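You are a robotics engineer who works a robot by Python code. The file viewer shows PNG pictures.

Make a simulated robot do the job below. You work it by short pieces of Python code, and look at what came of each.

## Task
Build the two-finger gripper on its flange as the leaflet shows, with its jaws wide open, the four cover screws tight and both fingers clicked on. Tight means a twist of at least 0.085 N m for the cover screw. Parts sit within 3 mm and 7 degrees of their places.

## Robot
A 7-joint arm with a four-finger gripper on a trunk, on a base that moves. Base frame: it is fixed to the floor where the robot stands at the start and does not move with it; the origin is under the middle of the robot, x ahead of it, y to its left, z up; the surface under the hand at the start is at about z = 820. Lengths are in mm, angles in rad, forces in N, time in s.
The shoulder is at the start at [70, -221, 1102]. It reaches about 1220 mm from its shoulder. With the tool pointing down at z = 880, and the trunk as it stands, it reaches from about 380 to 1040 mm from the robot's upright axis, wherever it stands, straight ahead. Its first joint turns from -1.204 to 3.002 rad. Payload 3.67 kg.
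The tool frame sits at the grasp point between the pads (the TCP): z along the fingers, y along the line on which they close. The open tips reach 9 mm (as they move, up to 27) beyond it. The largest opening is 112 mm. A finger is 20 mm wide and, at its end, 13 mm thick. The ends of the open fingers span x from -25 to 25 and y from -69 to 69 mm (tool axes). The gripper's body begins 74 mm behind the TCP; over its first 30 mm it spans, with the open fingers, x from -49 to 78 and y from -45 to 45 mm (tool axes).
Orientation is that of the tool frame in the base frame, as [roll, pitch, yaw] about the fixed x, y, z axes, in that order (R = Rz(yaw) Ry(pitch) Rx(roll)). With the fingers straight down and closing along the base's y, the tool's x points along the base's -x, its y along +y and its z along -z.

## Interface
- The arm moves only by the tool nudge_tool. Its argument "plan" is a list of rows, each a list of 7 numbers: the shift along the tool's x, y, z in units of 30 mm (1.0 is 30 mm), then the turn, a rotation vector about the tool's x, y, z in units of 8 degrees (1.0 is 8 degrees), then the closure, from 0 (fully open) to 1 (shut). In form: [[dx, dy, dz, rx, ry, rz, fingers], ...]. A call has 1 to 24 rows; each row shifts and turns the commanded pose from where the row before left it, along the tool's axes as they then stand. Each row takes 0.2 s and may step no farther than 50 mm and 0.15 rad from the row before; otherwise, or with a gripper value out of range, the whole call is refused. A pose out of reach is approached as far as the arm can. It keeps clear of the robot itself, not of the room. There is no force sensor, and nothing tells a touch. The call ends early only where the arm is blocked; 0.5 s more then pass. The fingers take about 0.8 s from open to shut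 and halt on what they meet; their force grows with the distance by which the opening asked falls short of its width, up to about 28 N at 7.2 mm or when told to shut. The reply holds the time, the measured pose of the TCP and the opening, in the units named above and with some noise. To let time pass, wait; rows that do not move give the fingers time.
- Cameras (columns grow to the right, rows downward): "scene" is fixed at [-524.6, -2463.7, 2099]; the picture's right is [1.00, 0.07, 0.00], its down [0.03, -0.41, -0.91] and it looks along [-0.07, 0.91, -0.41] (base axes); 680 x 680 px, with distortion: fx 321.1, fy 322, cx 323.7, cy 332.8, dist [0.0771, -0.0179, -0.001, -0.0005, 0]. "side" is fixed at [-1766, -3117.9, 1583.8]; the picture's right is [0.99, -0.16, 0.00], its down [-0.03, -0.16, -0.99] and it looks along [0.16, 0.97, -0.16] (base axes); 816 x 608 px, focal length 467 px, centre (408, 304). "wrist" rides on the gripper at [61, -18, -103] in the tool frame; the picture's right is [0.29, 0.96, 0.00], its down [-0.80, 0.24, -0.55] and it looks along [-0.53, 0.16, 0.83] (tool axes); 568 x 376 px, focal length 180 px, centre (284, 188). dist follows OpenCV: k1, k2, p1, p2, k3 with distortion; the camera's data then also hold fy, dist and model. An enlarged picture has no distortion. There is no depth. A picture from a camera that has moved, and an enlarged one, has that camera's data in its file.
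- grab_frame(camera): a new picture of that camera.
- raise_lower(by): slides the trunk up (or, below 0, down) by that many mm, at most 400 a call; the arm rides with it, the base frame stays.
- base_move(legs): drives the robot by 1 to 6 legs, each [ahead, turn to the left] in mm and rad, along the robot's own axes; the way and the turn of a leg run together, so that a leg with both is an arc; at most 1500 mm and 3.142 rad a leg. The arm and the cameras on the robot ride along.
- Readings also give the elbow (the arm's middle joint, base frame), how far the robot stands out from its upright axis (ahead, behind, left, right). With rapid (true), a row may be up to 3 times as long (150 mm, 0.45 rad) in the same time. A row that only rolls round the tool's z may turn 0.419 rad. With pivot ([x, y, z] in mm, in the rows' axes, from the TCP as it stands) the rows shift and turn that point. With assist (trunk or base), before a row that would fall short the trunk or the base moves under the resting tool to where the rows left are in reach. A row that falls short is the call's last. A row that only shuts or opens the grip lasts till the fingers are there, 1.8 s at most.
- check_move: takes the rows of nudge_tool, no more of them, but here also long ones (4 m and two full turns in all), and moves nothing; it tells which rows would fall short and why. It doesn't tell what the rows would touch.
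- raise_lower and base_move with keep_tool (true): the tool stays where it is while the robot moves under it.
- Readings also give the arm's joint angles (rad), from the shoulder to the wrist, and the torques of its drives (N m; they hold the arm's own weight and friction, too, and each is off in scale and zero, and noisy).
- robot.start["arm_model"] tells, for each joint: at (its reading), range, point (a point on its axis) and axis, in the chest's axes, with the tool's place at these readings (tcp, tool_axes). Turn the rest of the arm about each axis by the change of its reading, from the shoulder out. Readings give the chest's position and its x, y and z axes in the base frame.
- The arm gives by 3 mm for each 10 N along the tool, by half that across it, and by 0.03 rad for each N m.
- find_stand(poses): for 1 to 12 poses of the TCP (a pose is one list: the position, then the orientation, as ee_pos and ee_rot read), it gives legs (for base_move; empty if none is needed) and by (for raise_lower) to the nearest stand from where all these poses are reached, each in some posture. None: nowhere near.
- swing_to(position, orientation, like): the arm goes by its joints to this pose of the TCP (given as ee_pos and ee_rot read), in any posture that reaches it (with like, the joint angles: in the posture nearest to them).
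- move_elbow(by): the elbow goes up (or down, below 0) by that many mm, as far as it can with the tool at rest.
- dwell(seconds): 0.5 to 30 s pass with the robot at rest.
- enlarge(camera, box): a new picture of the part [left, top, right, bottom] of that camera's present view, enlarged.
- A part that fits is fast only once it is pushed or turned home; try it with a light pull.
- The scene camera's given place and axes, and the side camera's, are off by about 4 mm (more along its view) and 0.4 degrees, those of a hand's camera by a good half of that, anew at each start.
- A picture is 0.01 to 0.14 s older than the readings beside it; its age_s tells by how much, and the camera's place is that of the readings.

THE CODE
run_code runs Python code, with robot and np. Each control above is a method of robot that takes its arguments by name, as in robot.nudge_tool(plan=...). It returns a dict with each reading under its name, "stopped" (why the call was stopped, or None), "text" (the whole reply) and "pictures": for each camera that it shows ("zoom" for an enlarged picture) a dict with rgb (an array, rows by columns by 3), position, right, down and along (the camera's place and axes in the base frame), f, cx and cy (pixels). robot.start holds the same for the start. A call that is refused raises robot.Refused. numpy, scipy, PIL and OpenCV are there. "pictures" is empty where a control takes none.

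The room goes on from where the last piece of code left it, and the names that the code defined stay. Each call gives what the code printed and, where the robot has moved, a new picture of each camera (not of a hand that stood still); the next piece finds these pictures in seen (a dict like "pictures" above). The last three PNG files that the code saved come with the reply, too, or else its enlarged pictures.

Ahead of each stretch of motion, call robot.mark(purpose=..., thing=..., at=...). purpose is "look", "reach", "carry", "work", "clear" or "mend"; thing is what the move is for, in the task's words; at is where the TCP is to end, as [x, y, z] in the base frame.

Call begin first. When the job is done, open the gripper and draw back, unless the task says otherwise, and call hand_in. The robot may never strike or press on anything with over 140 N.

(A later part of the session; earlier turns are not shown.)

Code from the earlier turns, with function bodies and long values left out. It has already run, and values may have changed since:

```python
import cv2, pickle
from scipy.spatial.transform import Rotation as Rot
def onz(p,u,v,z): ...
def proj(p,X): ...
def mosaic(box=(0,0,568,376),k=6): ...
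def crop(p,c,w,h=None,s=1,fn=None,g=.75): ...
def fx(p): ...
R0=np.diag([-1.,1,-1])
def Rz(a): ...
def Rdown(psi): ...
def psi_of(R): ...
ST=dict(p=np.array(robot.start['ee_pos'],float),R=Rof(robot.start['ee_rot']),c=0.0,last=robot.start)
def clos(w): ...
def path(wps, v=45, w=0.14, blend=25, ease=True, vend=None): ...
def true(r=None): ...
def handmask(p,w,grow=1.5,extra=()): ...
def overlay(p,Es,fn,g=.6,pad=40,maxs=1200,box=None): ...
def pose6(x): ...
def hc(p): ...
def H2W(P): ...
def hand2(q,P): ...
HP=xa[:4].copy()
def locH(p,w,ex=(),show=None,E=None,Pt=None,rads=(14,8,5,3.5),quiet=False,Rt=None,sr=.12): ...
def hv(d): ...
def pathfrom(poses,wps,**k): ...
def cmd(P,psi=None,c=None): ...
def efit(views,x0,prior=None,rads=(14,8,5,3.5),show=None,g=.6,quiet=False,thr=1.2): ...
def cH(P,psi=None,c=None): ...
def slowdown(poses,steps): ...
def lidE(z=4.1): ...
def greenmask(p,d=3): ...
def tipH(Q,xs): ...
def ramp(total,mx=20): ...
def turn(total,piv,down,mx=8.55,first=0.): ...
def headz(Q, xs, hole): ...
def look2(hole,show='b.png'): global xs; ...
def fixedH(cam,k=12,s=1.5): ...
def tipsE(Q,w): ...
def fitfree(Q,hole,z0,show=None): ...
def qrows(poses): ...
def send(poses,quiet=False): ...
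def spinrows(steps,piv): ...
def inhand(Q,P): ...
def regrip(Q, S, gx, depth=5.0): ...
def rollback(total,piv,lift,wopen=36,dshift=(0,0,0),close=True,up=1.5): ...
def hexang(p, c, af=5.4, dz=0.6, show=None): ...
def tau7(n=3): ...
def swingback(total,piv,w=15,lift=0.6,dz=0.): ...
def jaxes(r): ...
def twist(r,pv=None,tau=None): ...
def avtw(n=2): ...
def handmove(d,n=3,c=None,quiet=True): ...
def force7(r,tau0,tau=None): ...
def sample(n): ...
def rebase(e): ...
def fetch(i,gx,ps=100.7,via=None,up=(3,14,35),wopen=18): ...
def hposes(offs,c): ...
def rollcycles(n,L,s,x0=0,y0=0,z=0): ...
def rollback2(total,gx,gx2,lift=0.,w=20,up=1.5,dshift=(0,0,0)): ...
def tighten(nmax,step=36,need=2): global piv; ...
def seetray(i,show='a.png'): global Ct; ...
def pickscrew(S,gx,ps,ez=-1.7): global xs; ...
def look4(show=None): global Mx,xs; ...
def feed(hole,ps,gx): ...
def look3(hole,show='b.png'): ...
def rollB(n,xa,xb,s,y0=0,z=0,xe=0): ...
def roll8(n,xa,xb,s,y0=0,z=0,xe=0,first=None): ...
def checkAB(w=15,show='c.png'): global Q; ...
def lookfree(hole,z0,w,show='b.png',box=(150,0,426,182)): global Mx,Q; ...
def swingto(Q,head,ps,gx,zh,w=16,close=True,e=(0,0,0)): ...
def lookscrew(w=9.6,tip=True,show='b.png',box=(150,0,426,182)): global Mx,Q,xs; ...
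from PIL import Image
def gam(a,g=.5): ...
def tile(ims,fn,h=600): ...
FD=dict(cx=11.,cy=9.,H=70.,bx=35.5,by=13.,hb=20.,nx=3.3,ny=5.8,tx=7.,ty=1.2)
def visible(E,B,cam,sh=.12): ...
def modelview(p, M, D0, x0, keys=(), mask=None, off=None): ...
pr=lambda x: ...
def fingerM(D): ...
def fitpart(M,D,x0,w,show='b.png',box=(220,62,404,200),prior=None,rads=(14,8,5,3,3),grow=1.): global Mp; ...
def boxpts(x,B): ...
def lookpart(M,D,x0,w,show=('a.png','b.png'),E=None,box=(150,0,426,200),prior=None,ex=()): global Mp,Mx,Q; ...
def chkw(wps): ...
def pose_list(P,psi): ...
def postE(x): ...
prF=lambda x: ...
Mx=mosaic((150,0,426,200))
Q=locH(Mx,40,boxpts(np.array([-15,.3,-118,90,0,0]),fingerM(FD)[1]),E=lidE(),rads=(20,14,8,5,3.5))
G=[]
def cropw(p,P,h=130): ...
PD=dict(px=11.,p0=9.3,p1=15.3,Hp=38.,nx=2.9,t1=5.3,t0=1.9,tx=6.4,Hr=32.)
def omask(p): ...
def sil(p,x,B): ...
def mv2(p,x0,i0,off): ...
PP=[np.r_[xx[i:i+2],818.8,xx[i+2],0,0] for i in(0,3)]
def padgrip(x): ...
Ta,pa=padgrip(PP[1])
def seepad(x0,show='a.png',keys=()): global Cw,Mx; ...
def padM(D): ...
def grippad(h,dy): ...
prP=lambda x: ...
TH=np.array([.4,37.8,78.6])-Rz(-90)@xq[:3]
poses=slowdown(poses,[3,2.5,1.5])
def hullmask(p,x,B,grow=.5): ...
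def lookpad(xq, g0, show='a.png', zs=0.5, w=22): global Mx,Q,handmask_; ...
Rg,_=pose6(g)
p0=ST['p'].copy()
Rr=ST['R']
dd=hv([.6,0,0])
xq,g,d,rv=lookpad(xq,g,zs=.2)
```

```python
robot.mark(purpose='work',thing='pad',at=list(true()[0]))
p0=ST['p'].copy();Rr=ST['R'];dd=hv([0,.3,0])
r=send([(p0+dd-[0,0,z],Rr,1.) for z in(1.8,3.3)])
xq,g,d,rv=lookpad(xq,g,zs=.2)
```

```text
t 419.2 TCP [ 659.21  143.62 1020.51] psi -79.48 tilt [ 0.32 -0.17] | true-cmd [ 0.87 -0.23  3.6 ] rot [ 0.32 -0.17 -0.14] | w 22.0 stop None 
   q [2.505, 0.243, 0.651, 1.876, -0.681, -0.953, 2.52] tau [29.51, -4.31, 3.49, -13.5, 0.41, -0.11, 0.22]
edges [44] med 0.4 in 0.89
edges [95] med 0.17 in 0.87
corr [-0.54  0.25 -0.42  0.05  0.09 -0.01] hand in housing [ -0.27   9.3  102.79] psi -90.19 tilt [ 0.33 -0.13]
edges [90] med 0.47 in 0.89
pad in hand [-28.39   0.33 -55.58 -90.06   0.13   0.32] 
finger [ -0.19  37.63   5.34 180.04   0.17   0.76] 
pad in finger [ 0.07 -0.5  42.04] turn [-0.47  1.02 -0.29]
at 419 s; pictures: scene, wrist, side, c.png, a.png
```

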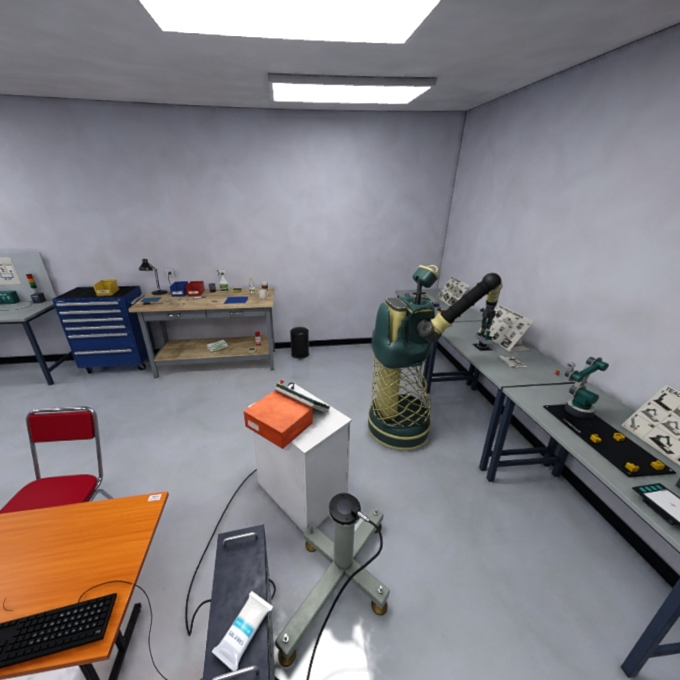

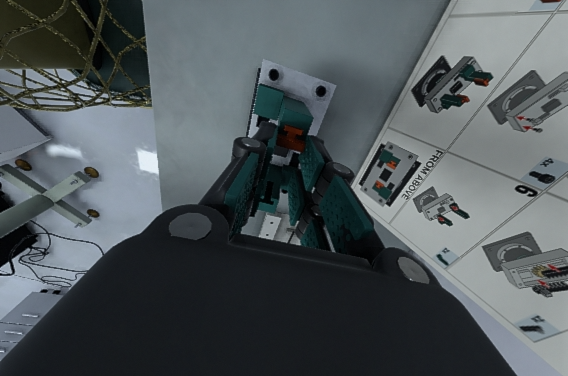

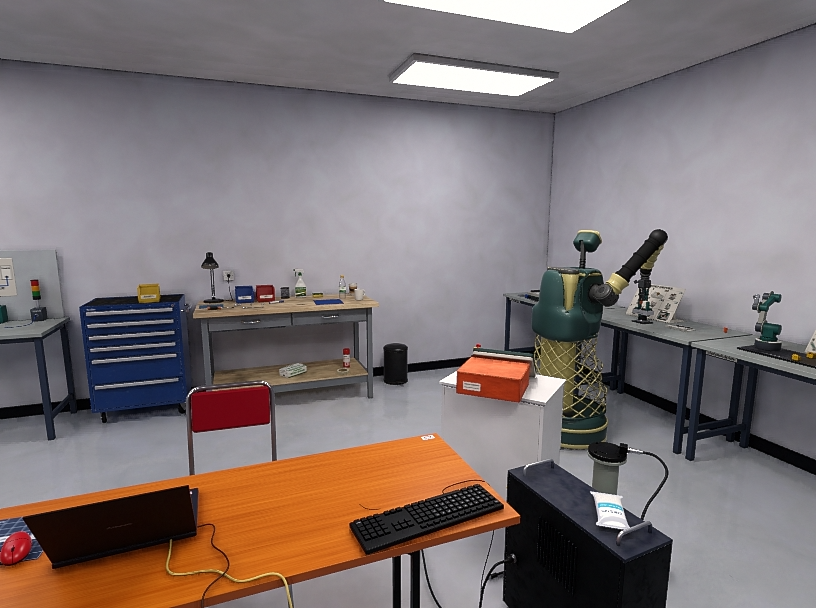

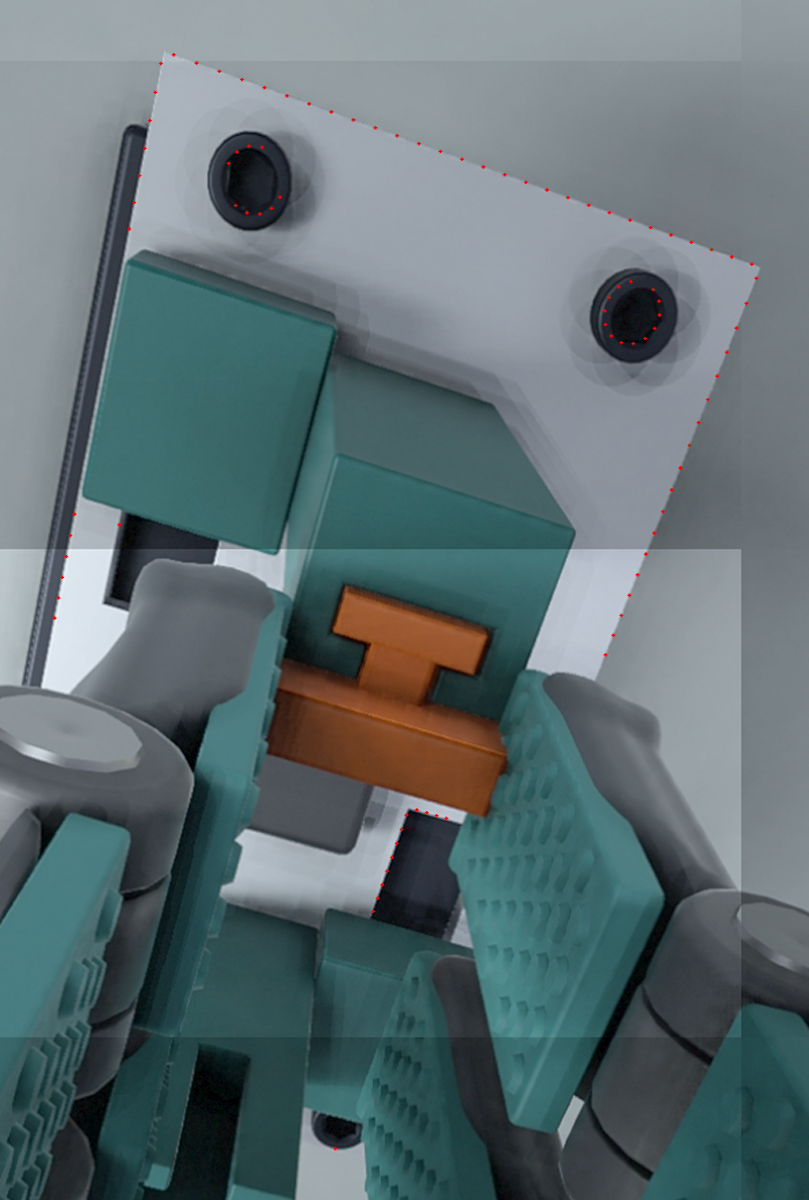

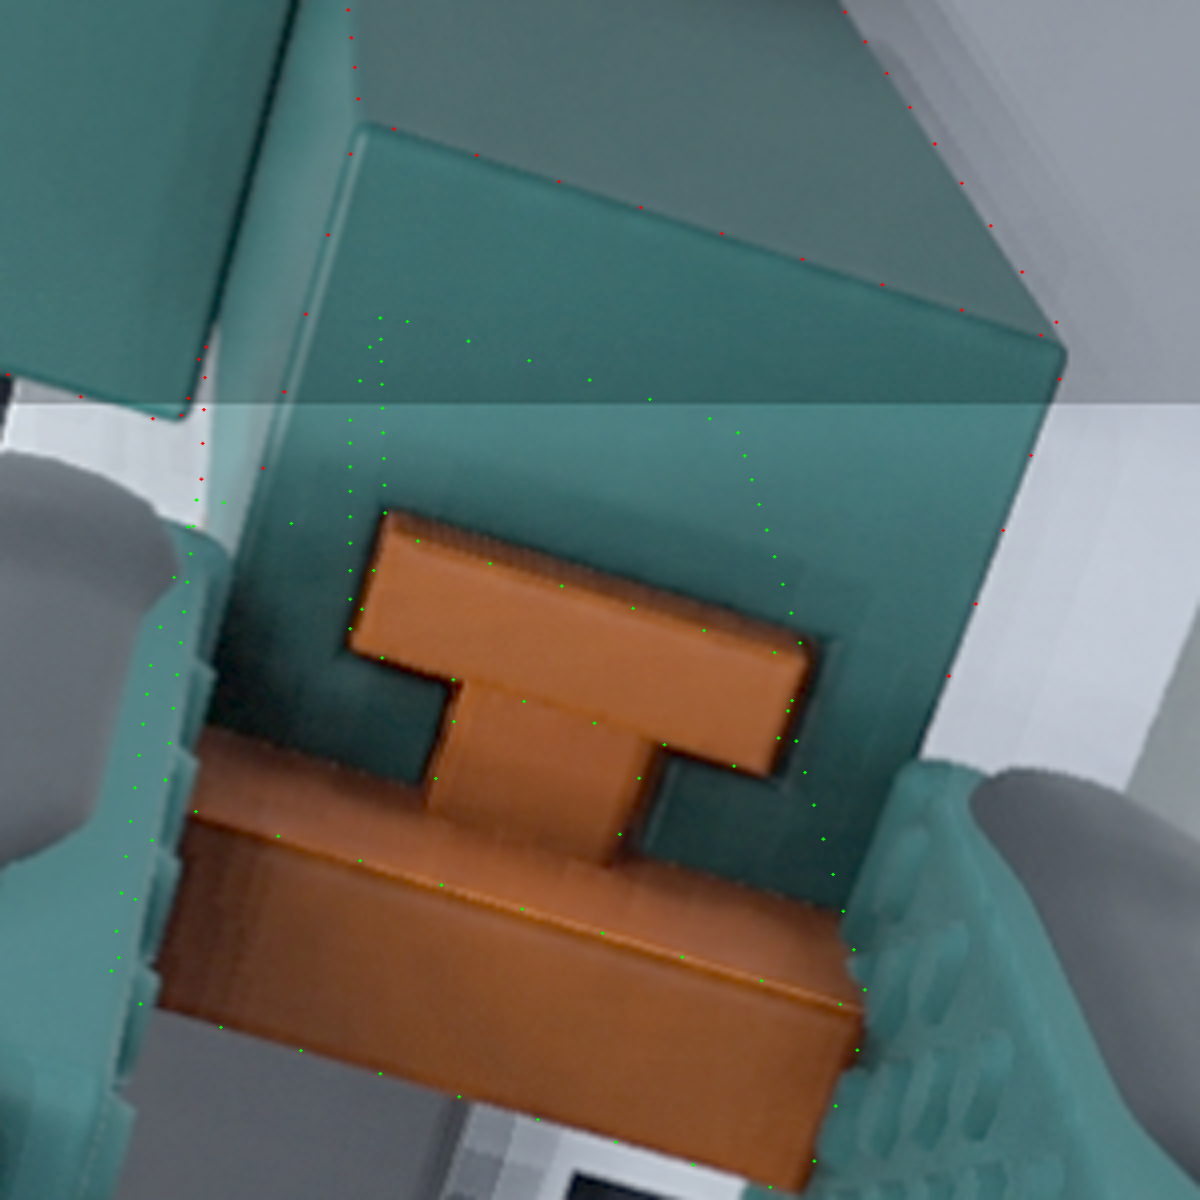

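```python
robot.mark(purpose='clear',thing='pad',at=list(true()[0]+[0,0,30]))
p0=ST['p'].copy();Rr=ST['R']
poses=[(p0+[0,0,3.3],Rr,1.),(p0+[0,0,5.4],Rr,1.),(p0+[0,0,5.7],Rr,clos(34))]+[(p0+[0,0,z],Rr,clos(40)) for z in(11,24,36)]
r=send(poses)
MG4=mosaic((200,40,384,226));crop(MG4,(552,500),900,900,1.2,'c.png',g=.6)
Ta2=Ta+[-.4,2.8,0];pa2=pa-360
chkw([(np.array([780,0,1050.]),Rdown(-100),.6),(Ta2+[-25,35,70],Rdown(pa2+10),.6),(Ta2+[0,0,30],Rdown(pa2-4),.6),(Ta2,Rdown(pa2-4),.6)])
```

```text
t 421.1 TCP [ 658.83  143.64 1051.59] psi -79.56 tilt [ 0.21 -0.05] | true-cmd [ 0.5  -0.21 -1.33] rot [ 0.21 -0.05 -0.22] | w 39.8 stop None 
   q [2.534, 0.258, 0.668, 1.859, -0.656, -1.007, 2.505] tau [34.85, -2.39, 4.32, -20.42, -0.01, -0.07, 0.24]
every row is in reach
---
at 421 s; pictures: scene, wrist, side, c.png
```

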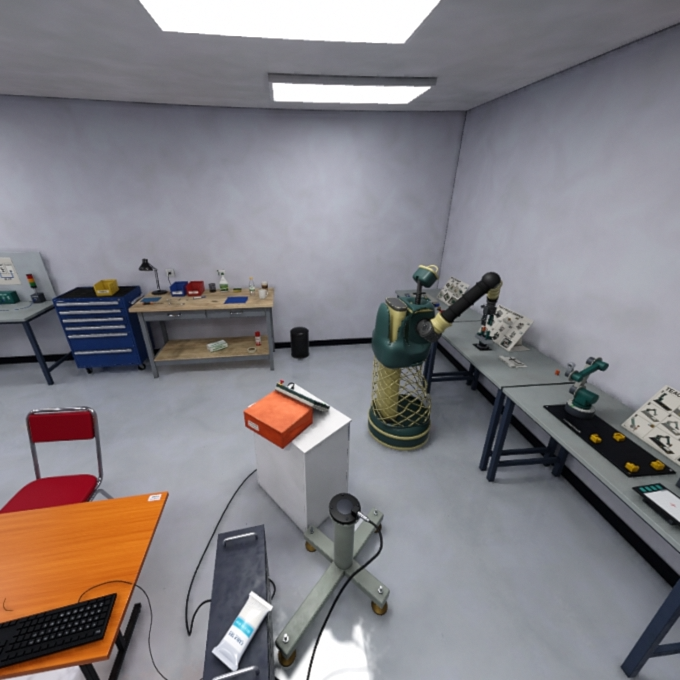

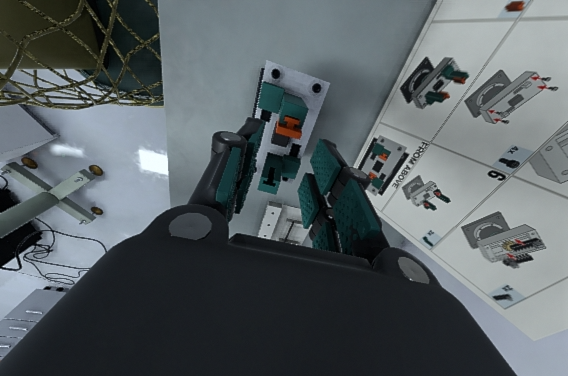

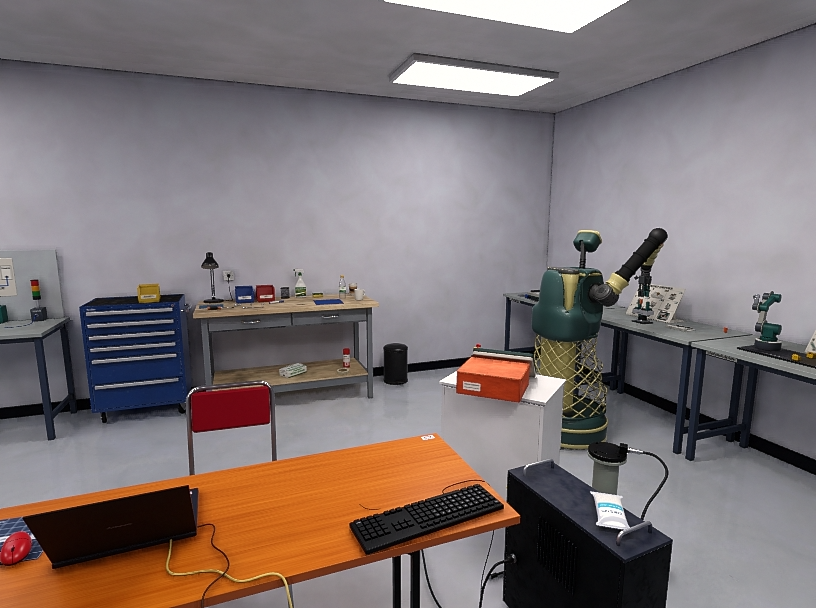

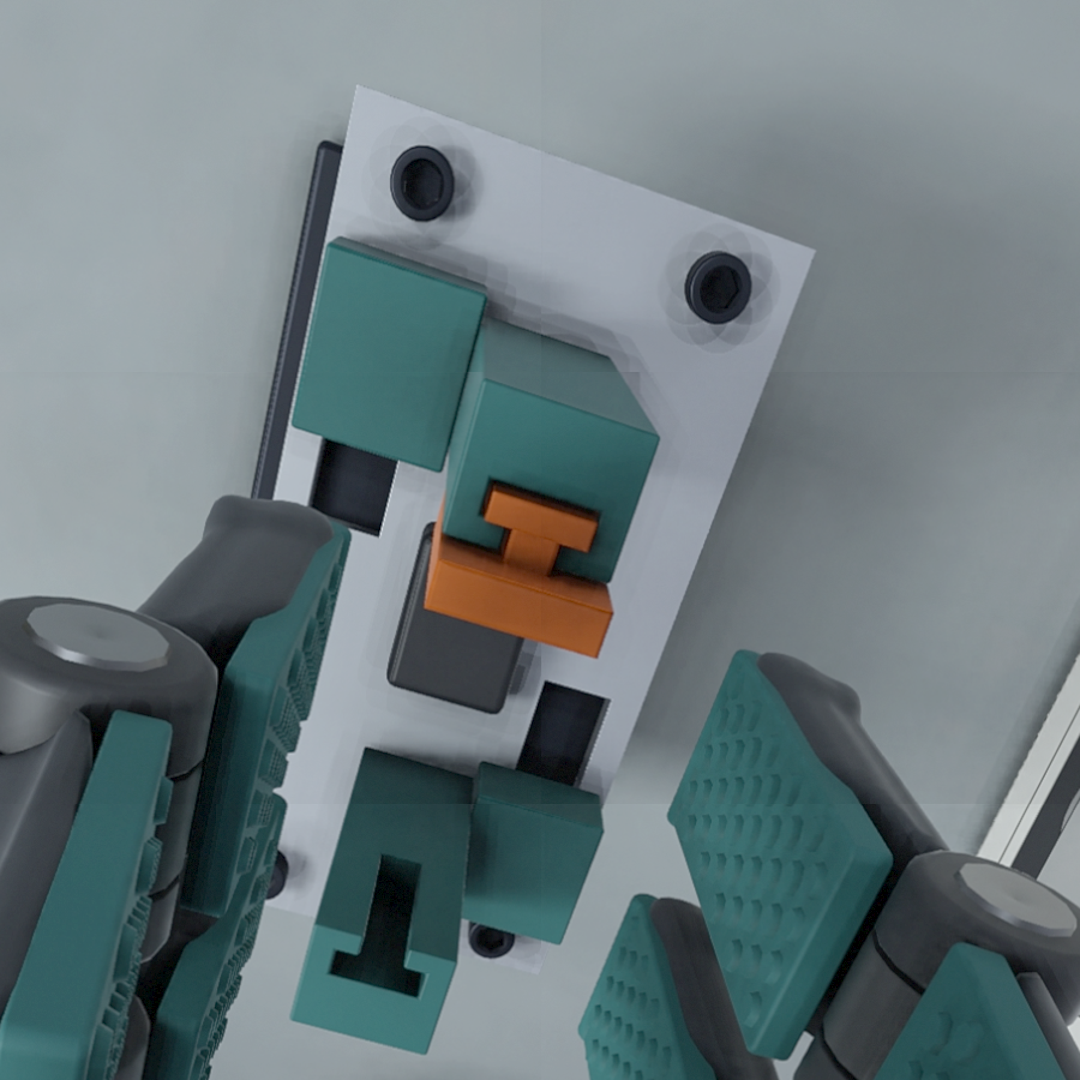

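```python
z=robot.enlarge(camera='scene',box=[560,440,680,580])['pictures']['zoom'];Image.fromarray(gam(z['rgb'],.6)).save('a.png');print(z['rgb'].shape)
z2=robot.enlarge(camera='scene',box=[490,300,610,420])['pictures']['zoom'];Image.fromarray(gam(z2['rgb'],.8)).save('b.png');print(z2['rgb'].shape)
```

```text
(680, 680, 3)
(680, 680, 3)
at 421 s; pictures: a.png, b.png
```

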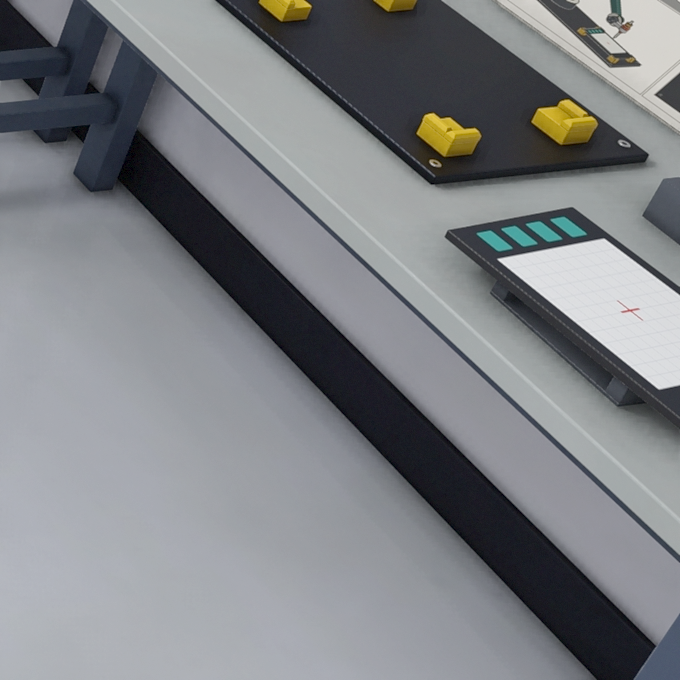

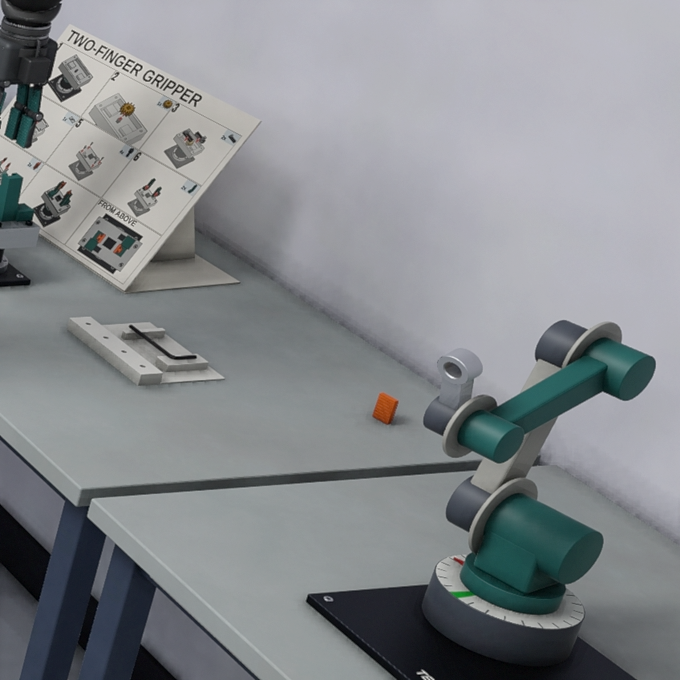

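```python
a=fx(z);b=fx(z2)
for u,v in[(125,187),(300,368),(598,678)]:print('skirting',onz(a,u,v,0))
for u,v in[(210,240),(300,300),(420,380),(600,492)]:print('table back edge',onz(b,u,v,818.8))
print('pad',onz(b,384,423,818.8))
for u,v in[(80,500),(400,465)]:print('table end',onz(b,u,v,818.8))
print('small arm base',onz(b,503,625,825))
```

```text
skirting [1196.11 -421.72    0.  ]
skirting [1258.65 -736.1     0.  ]
skirting [ 1336.66 -1138.61     0.  ]
table back edge [1058.27  262.22  818.8 ]
table back edge [1093.03   65.1   818.8 ]
table back edge [1133.13 -162.38  818.8 ]
table back edge [1194.47 -426.83  818.8 ]
pad [1022.66 -279.51  818.8 ]
table end [ 556.56 -487.15  818.8 ]
table end [ 986.4  -381.01  818.8 ]
small arm base [ 908.7  -712.47  825.  ]
at 421 s; pictures: none, as the robot has not moved
```

```python
EOFF=np.array([.4,-.5,-3.]);EH=np.array([.3,-.3,-3.])
Ta2=PP[1][:3]+[-.4,2.8,0]+Rz(pa2)@[28.5,-.3,0]+[0,0,55.9]
robot.mark(purpose='reach',thing='pad',at=list(Ta2))
poses=path([cmd([745,25,1046],-92,clos(40)),cmd(Ta2+[-35,35,70],pa2+12),cmd(Ta2+[0,0,32],pa2),cmd(Ta2+[0,0,10])],blend=20,w=.147)
poses=slowdown(poses,[5,3,1.7]);print(len(poses))
r=send(poses)
x,h,dy=seepad(PP[1]+[-.4,2.8,0,0,0,0])
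```

```text
19
t 425.4 TCP [1009.1  -282.18  874.88] psi -159.26 tilt [-0.12  0.04] | true-cmd [ 0.48 -0.36 -3.13] rot [-0.12  0.04 -0.16] | w 39.8 stop None 
   q [2.131, 0.421, 0.033, 1.105, -0.297, -1.011, 2.845] tau [47.95, -12.67, 0.17, -22.81, 0.07, -0.06, 0.15]
edges [111] med 0.41 in 0.97
[1034.98 -272.45  818.84  110.94   -0.05   -0.05]
in hand [-27.73  -0.03 -56.  ] -89.80098804741135
at 425 s; pictures: scene, wrist, side, a.png
```

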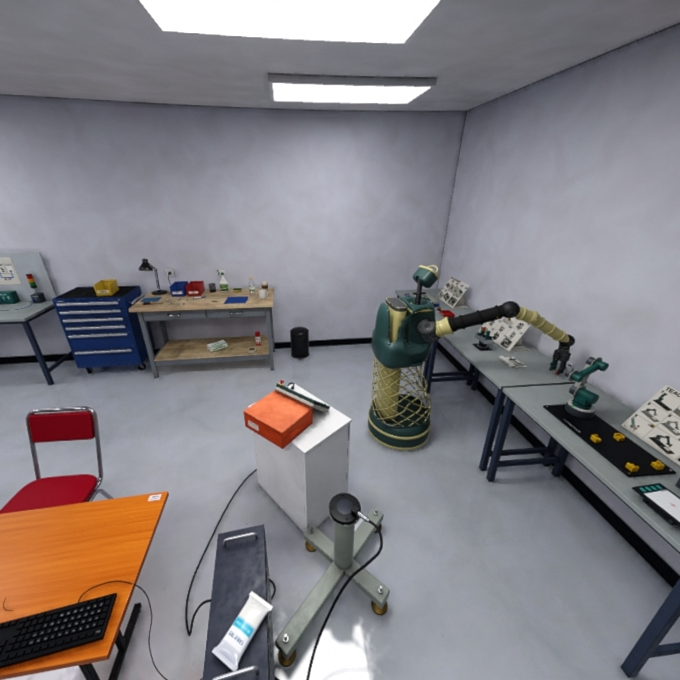

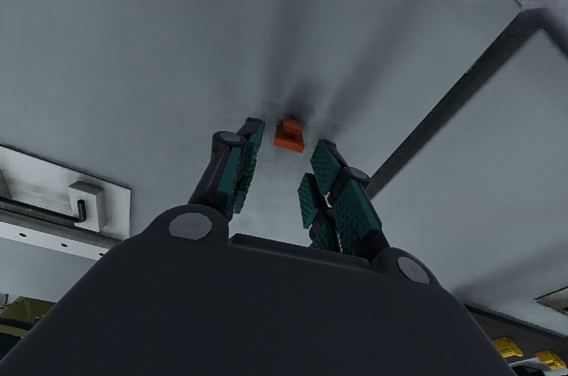

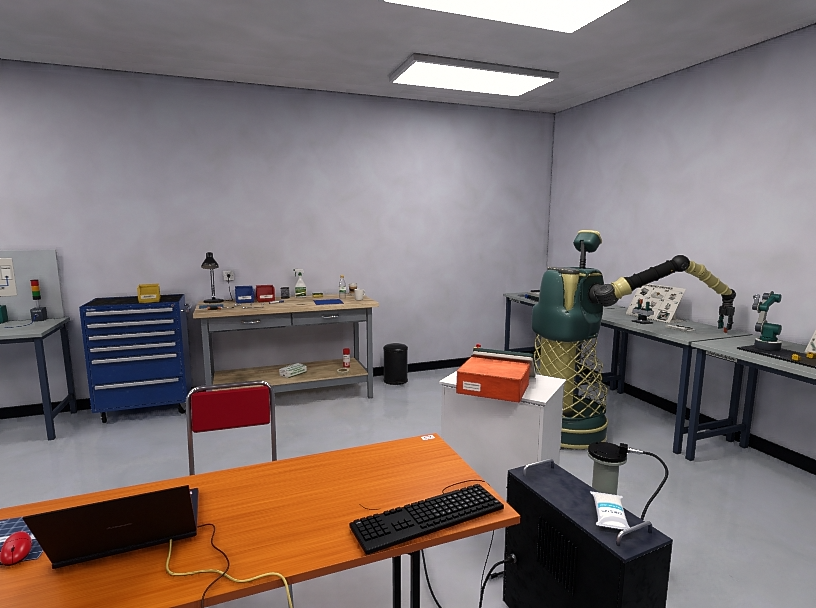

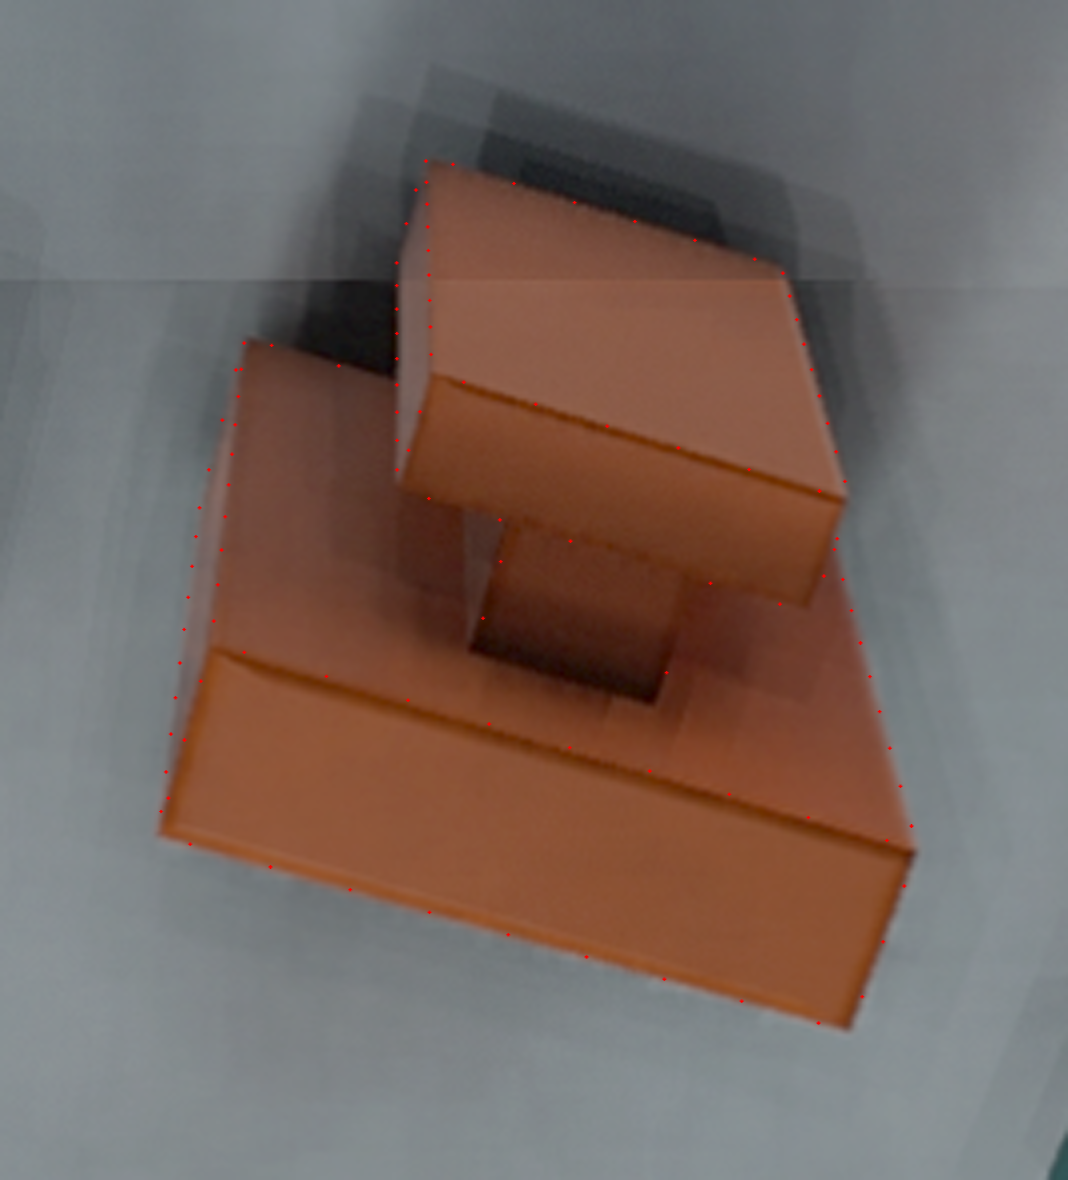

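```python
p0=ST['p'].copy();Rr=ST['R'];d=Rr@R0@np.array([0,-.3,0])
r=send([(p0+d,Rr,clos(33)),(p0+d,Rr,clos(25)),(p0+d,Rr,1.)])
xq=fitpart(padM,PD,np.array([-27.7,.3,-56,-90,0,0]),22,prior=prP,grow=.3,show=None)
g=np.array([0,-38.95,5.3,0,.2,-2.]);Rg,tg=pose6(g)
Hm=Rg@Rz(xq[3]).T;Rt=Rz(HP[3])@Hm@R0;TH=tg+Rg@[0,.25,FD['H']+4.2]-Hm@xq[:3];print(TH,psi_of(Rt))
if abs(r['gripper_width']-22)<1 and abs(xq[3]+90)<2 and abs(xq[4])<2.5 and abs(xq[5])<2.5:
    robot.mark(purpose='carry',thing='pad',at=list(H2W(TH-[0,0,31])))
    p0=ST['p'].copy();Rr=ST['R']
    poses=[(p0+[0,0,u],Rr,1.0) for u in(4,15)]
    Pc=H2W(TH-EH)
    poses=pathfrom(poses,[(p0+[-50,25,70],Rdown(-125),None),(np.array([830,-110,1020.]),Rdown(-30),None),(np.array([715,45,1072.]),Rdown(65),None),(Pc+[3,-6,20],Rt,None),(Pc+[0,0,7],Rt,None)],blend=22,w=.148)
    poses=slowdown(poses,[3,2.5,1.5]);print(len(poses))
    r=send(poses)
    xq,g,d,rv=lookpad(xq,g)
```

```text
t 426.8 TCP [1009.15 -281.66  874.55] psi -159.26 tilt [0.05 0.18] | true-cmd [ 0.64 -0.11 -3.46] rot [ 0.05  0.18 -0.16] | w 22.1 stop None 
   q [2.129, 0.421, 0.035, 1.103, -0.295, -1.014, 2.843] tau [48.34, -12.64, 0.15, -22.49, -0.02, 0.04, 0.28]
edges [74] med 0.4 in 0.96
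part in hand [-27.48   0.32 -55.87 -89.88   0.18   0.09]
[ -4.11 -11.67 134.01] 100.58065397918584
39
t 435.2 TCP [ 657.68  122.64 1051.58] psi 100.29 tilt [ 0.54 -1.78] | true-cmd [-0.54  0.04 -2.79] rot [ 0.01  0.12 -0.3 ] | w 22.1 stop None 
   q [2.313, 0.503, 0.997, 1.904, -1.023, -1.237, -0.377] tau [38.14, -6.01, 8.5, -16.38, -0.2, 0.02, 0.24]
edges [73] med 0.34 in 0.96
edges [102] med 0.28 in 0.91
corr [ 0.48 -0.15  0.36 -0.03 -0.08 -0.01] hand in housing [ -4.31 -11.56 134.66] psi 89.58 tilt [ 0.18 -1.92]
edges [115] med 0.32 in 0.82
pad in hand [-27.53   0.3  -55.94 -89.87   0.13   0.23] 
finger [  0.21 -38.97   5.25   0.03  -0.    -2.16] 
pad in finger [-0.38  0.06 73.46] turn [-0.05  0.37 -0.32]
at 435 s; pictures: scene, wrist, side, c.png, a.png
```

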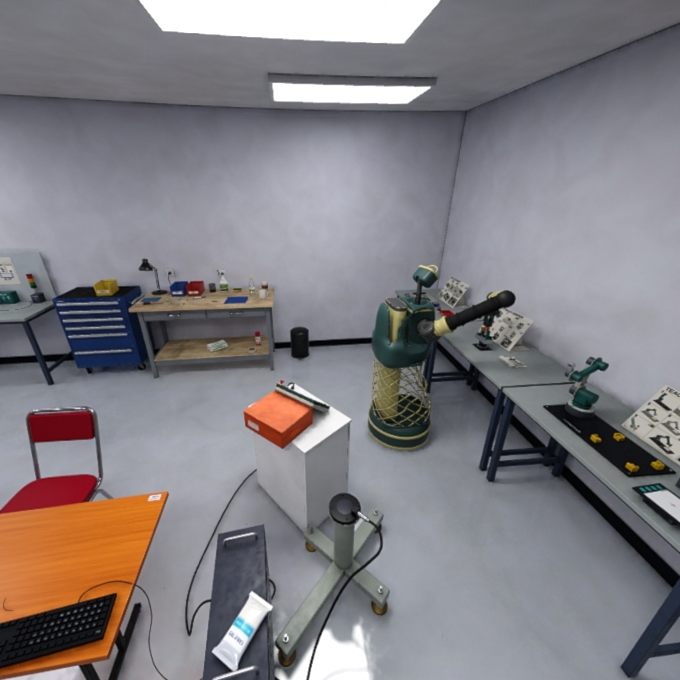

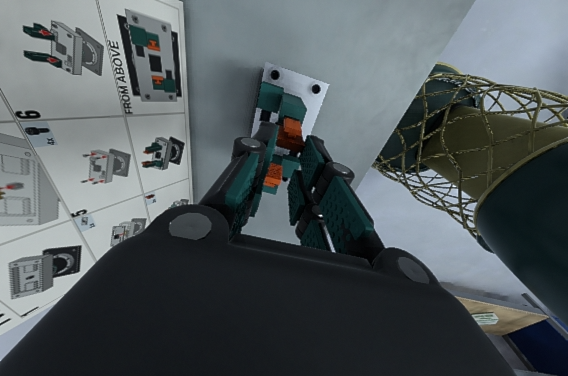

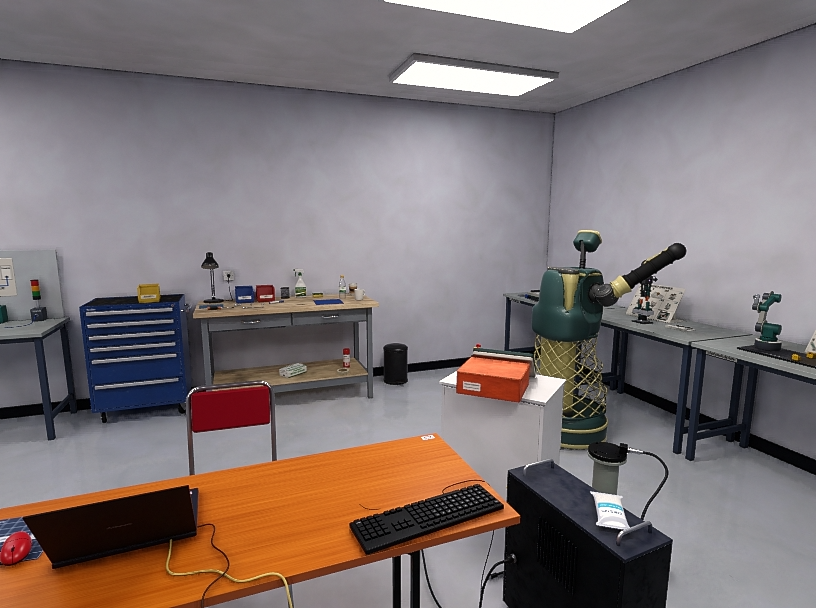

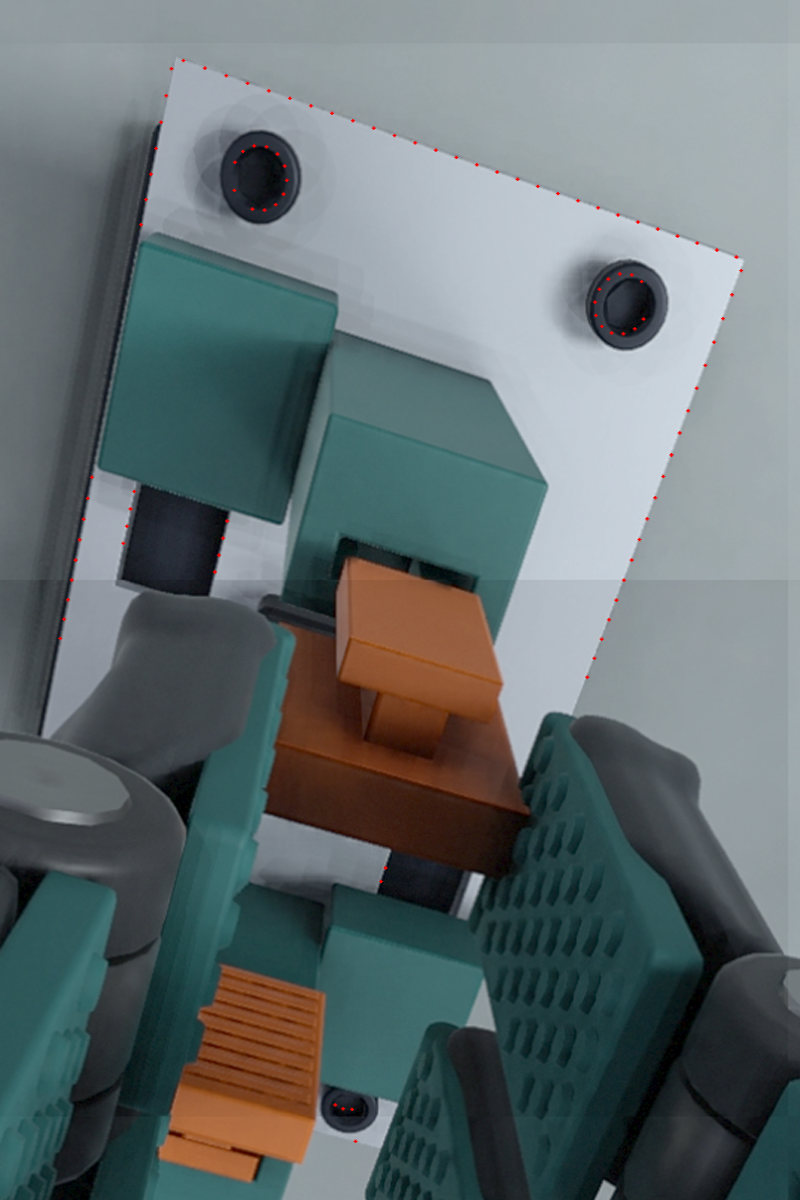

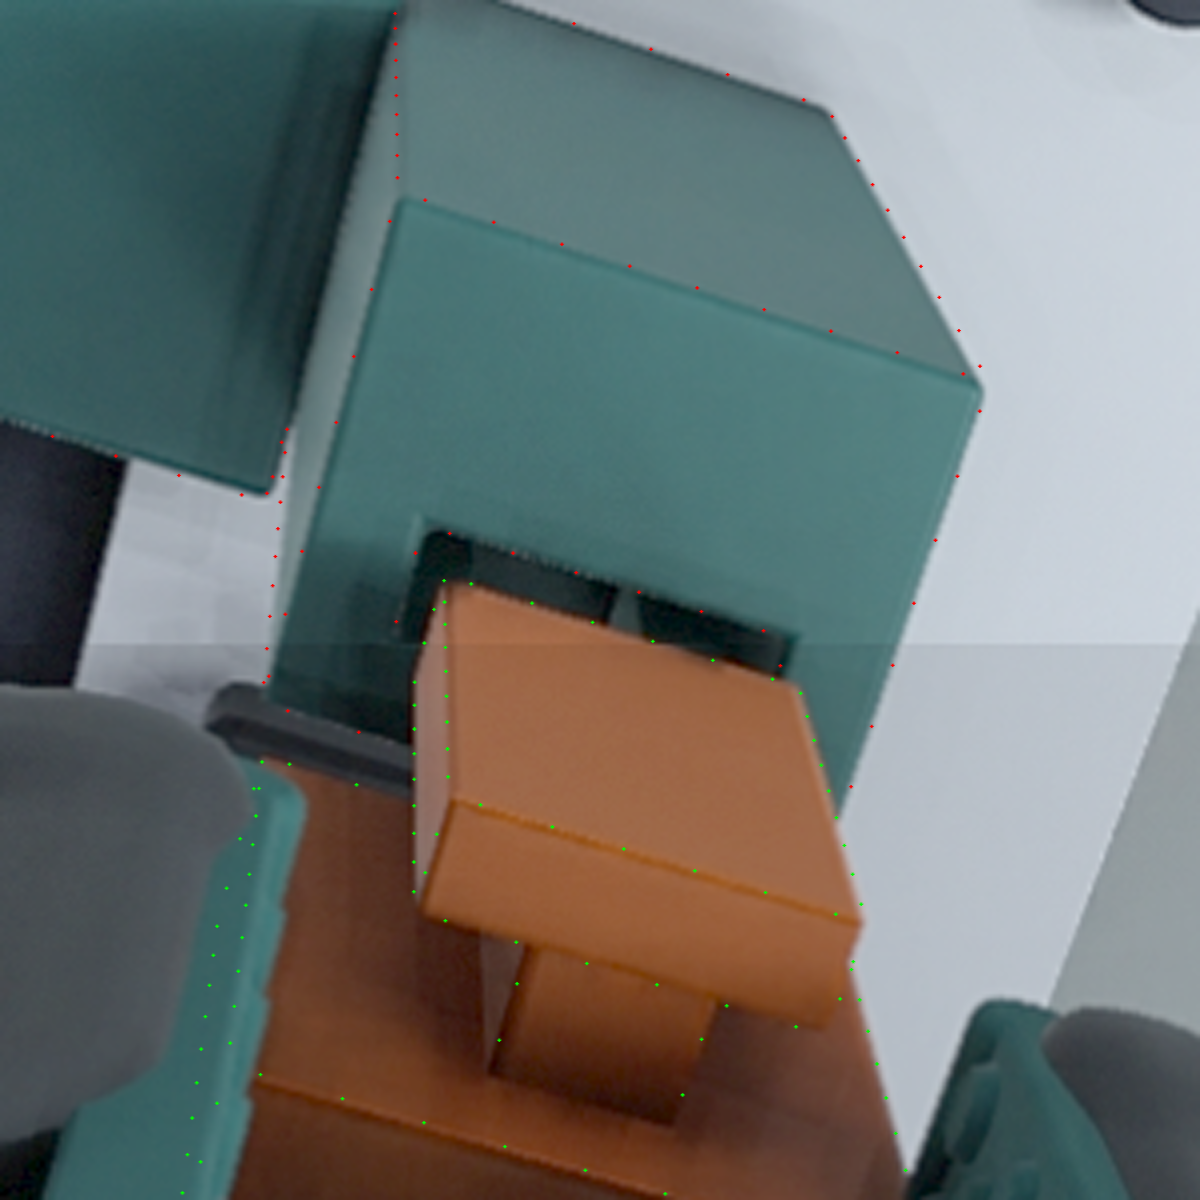

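```python
p0=ST['p'].copy();Rr=ST['R'];Rg,_=pose6(g);dd=hv(Rg@np.array([-d[0],.15-d[1],0]));ax=hv(Rg@[0,0,1.])
r=send([(p0+dd-ax*z,Rr,1.) for z in(1.5,3.5,5.2,7.2,9.5)])
xq,g,d,rv=lookpad(xq,g)
```

```text
t 436.5 TCP [ 659.73  122.32 1043.04] psi 100.27 tilt [ 0.56 -1.79] | true-cmd [ 0.89 -0.43 -1.75] rot [ 0.03  0.11 -0.31] | w 22.1 stop None 
   q [2.306, 0.499, 0.988, 1.906, -1.033, -1.223, -0.374] tau [37.69, -5.93, 8.51, -16.61, -0.16, -0.01, 0.13]
edges [69] med 0.3 in 0.93
edges [99] med 0.12 in 0.87
corr [ 0.39  0.19 -0.05  0.03 -0.06  0.  ] hand in housing [ -2.48 -11.8  125.78] psi 89.58 tilt [ 0.26 -1.93]
edges [93] med 0.24 in 0.94
pad in hand [-27.05   0.51 -55.8  -89.66   0.59  -0.81] 
finger [  0.03 -38.9    5.28   0.01   0.01  -1.43] 
pad in finger [ 0.28  0.3  64.59] turn [ 1.06  0.08 -0.09]
at 437 s; pictures: scene, wrist, side, c.png, a.png
```

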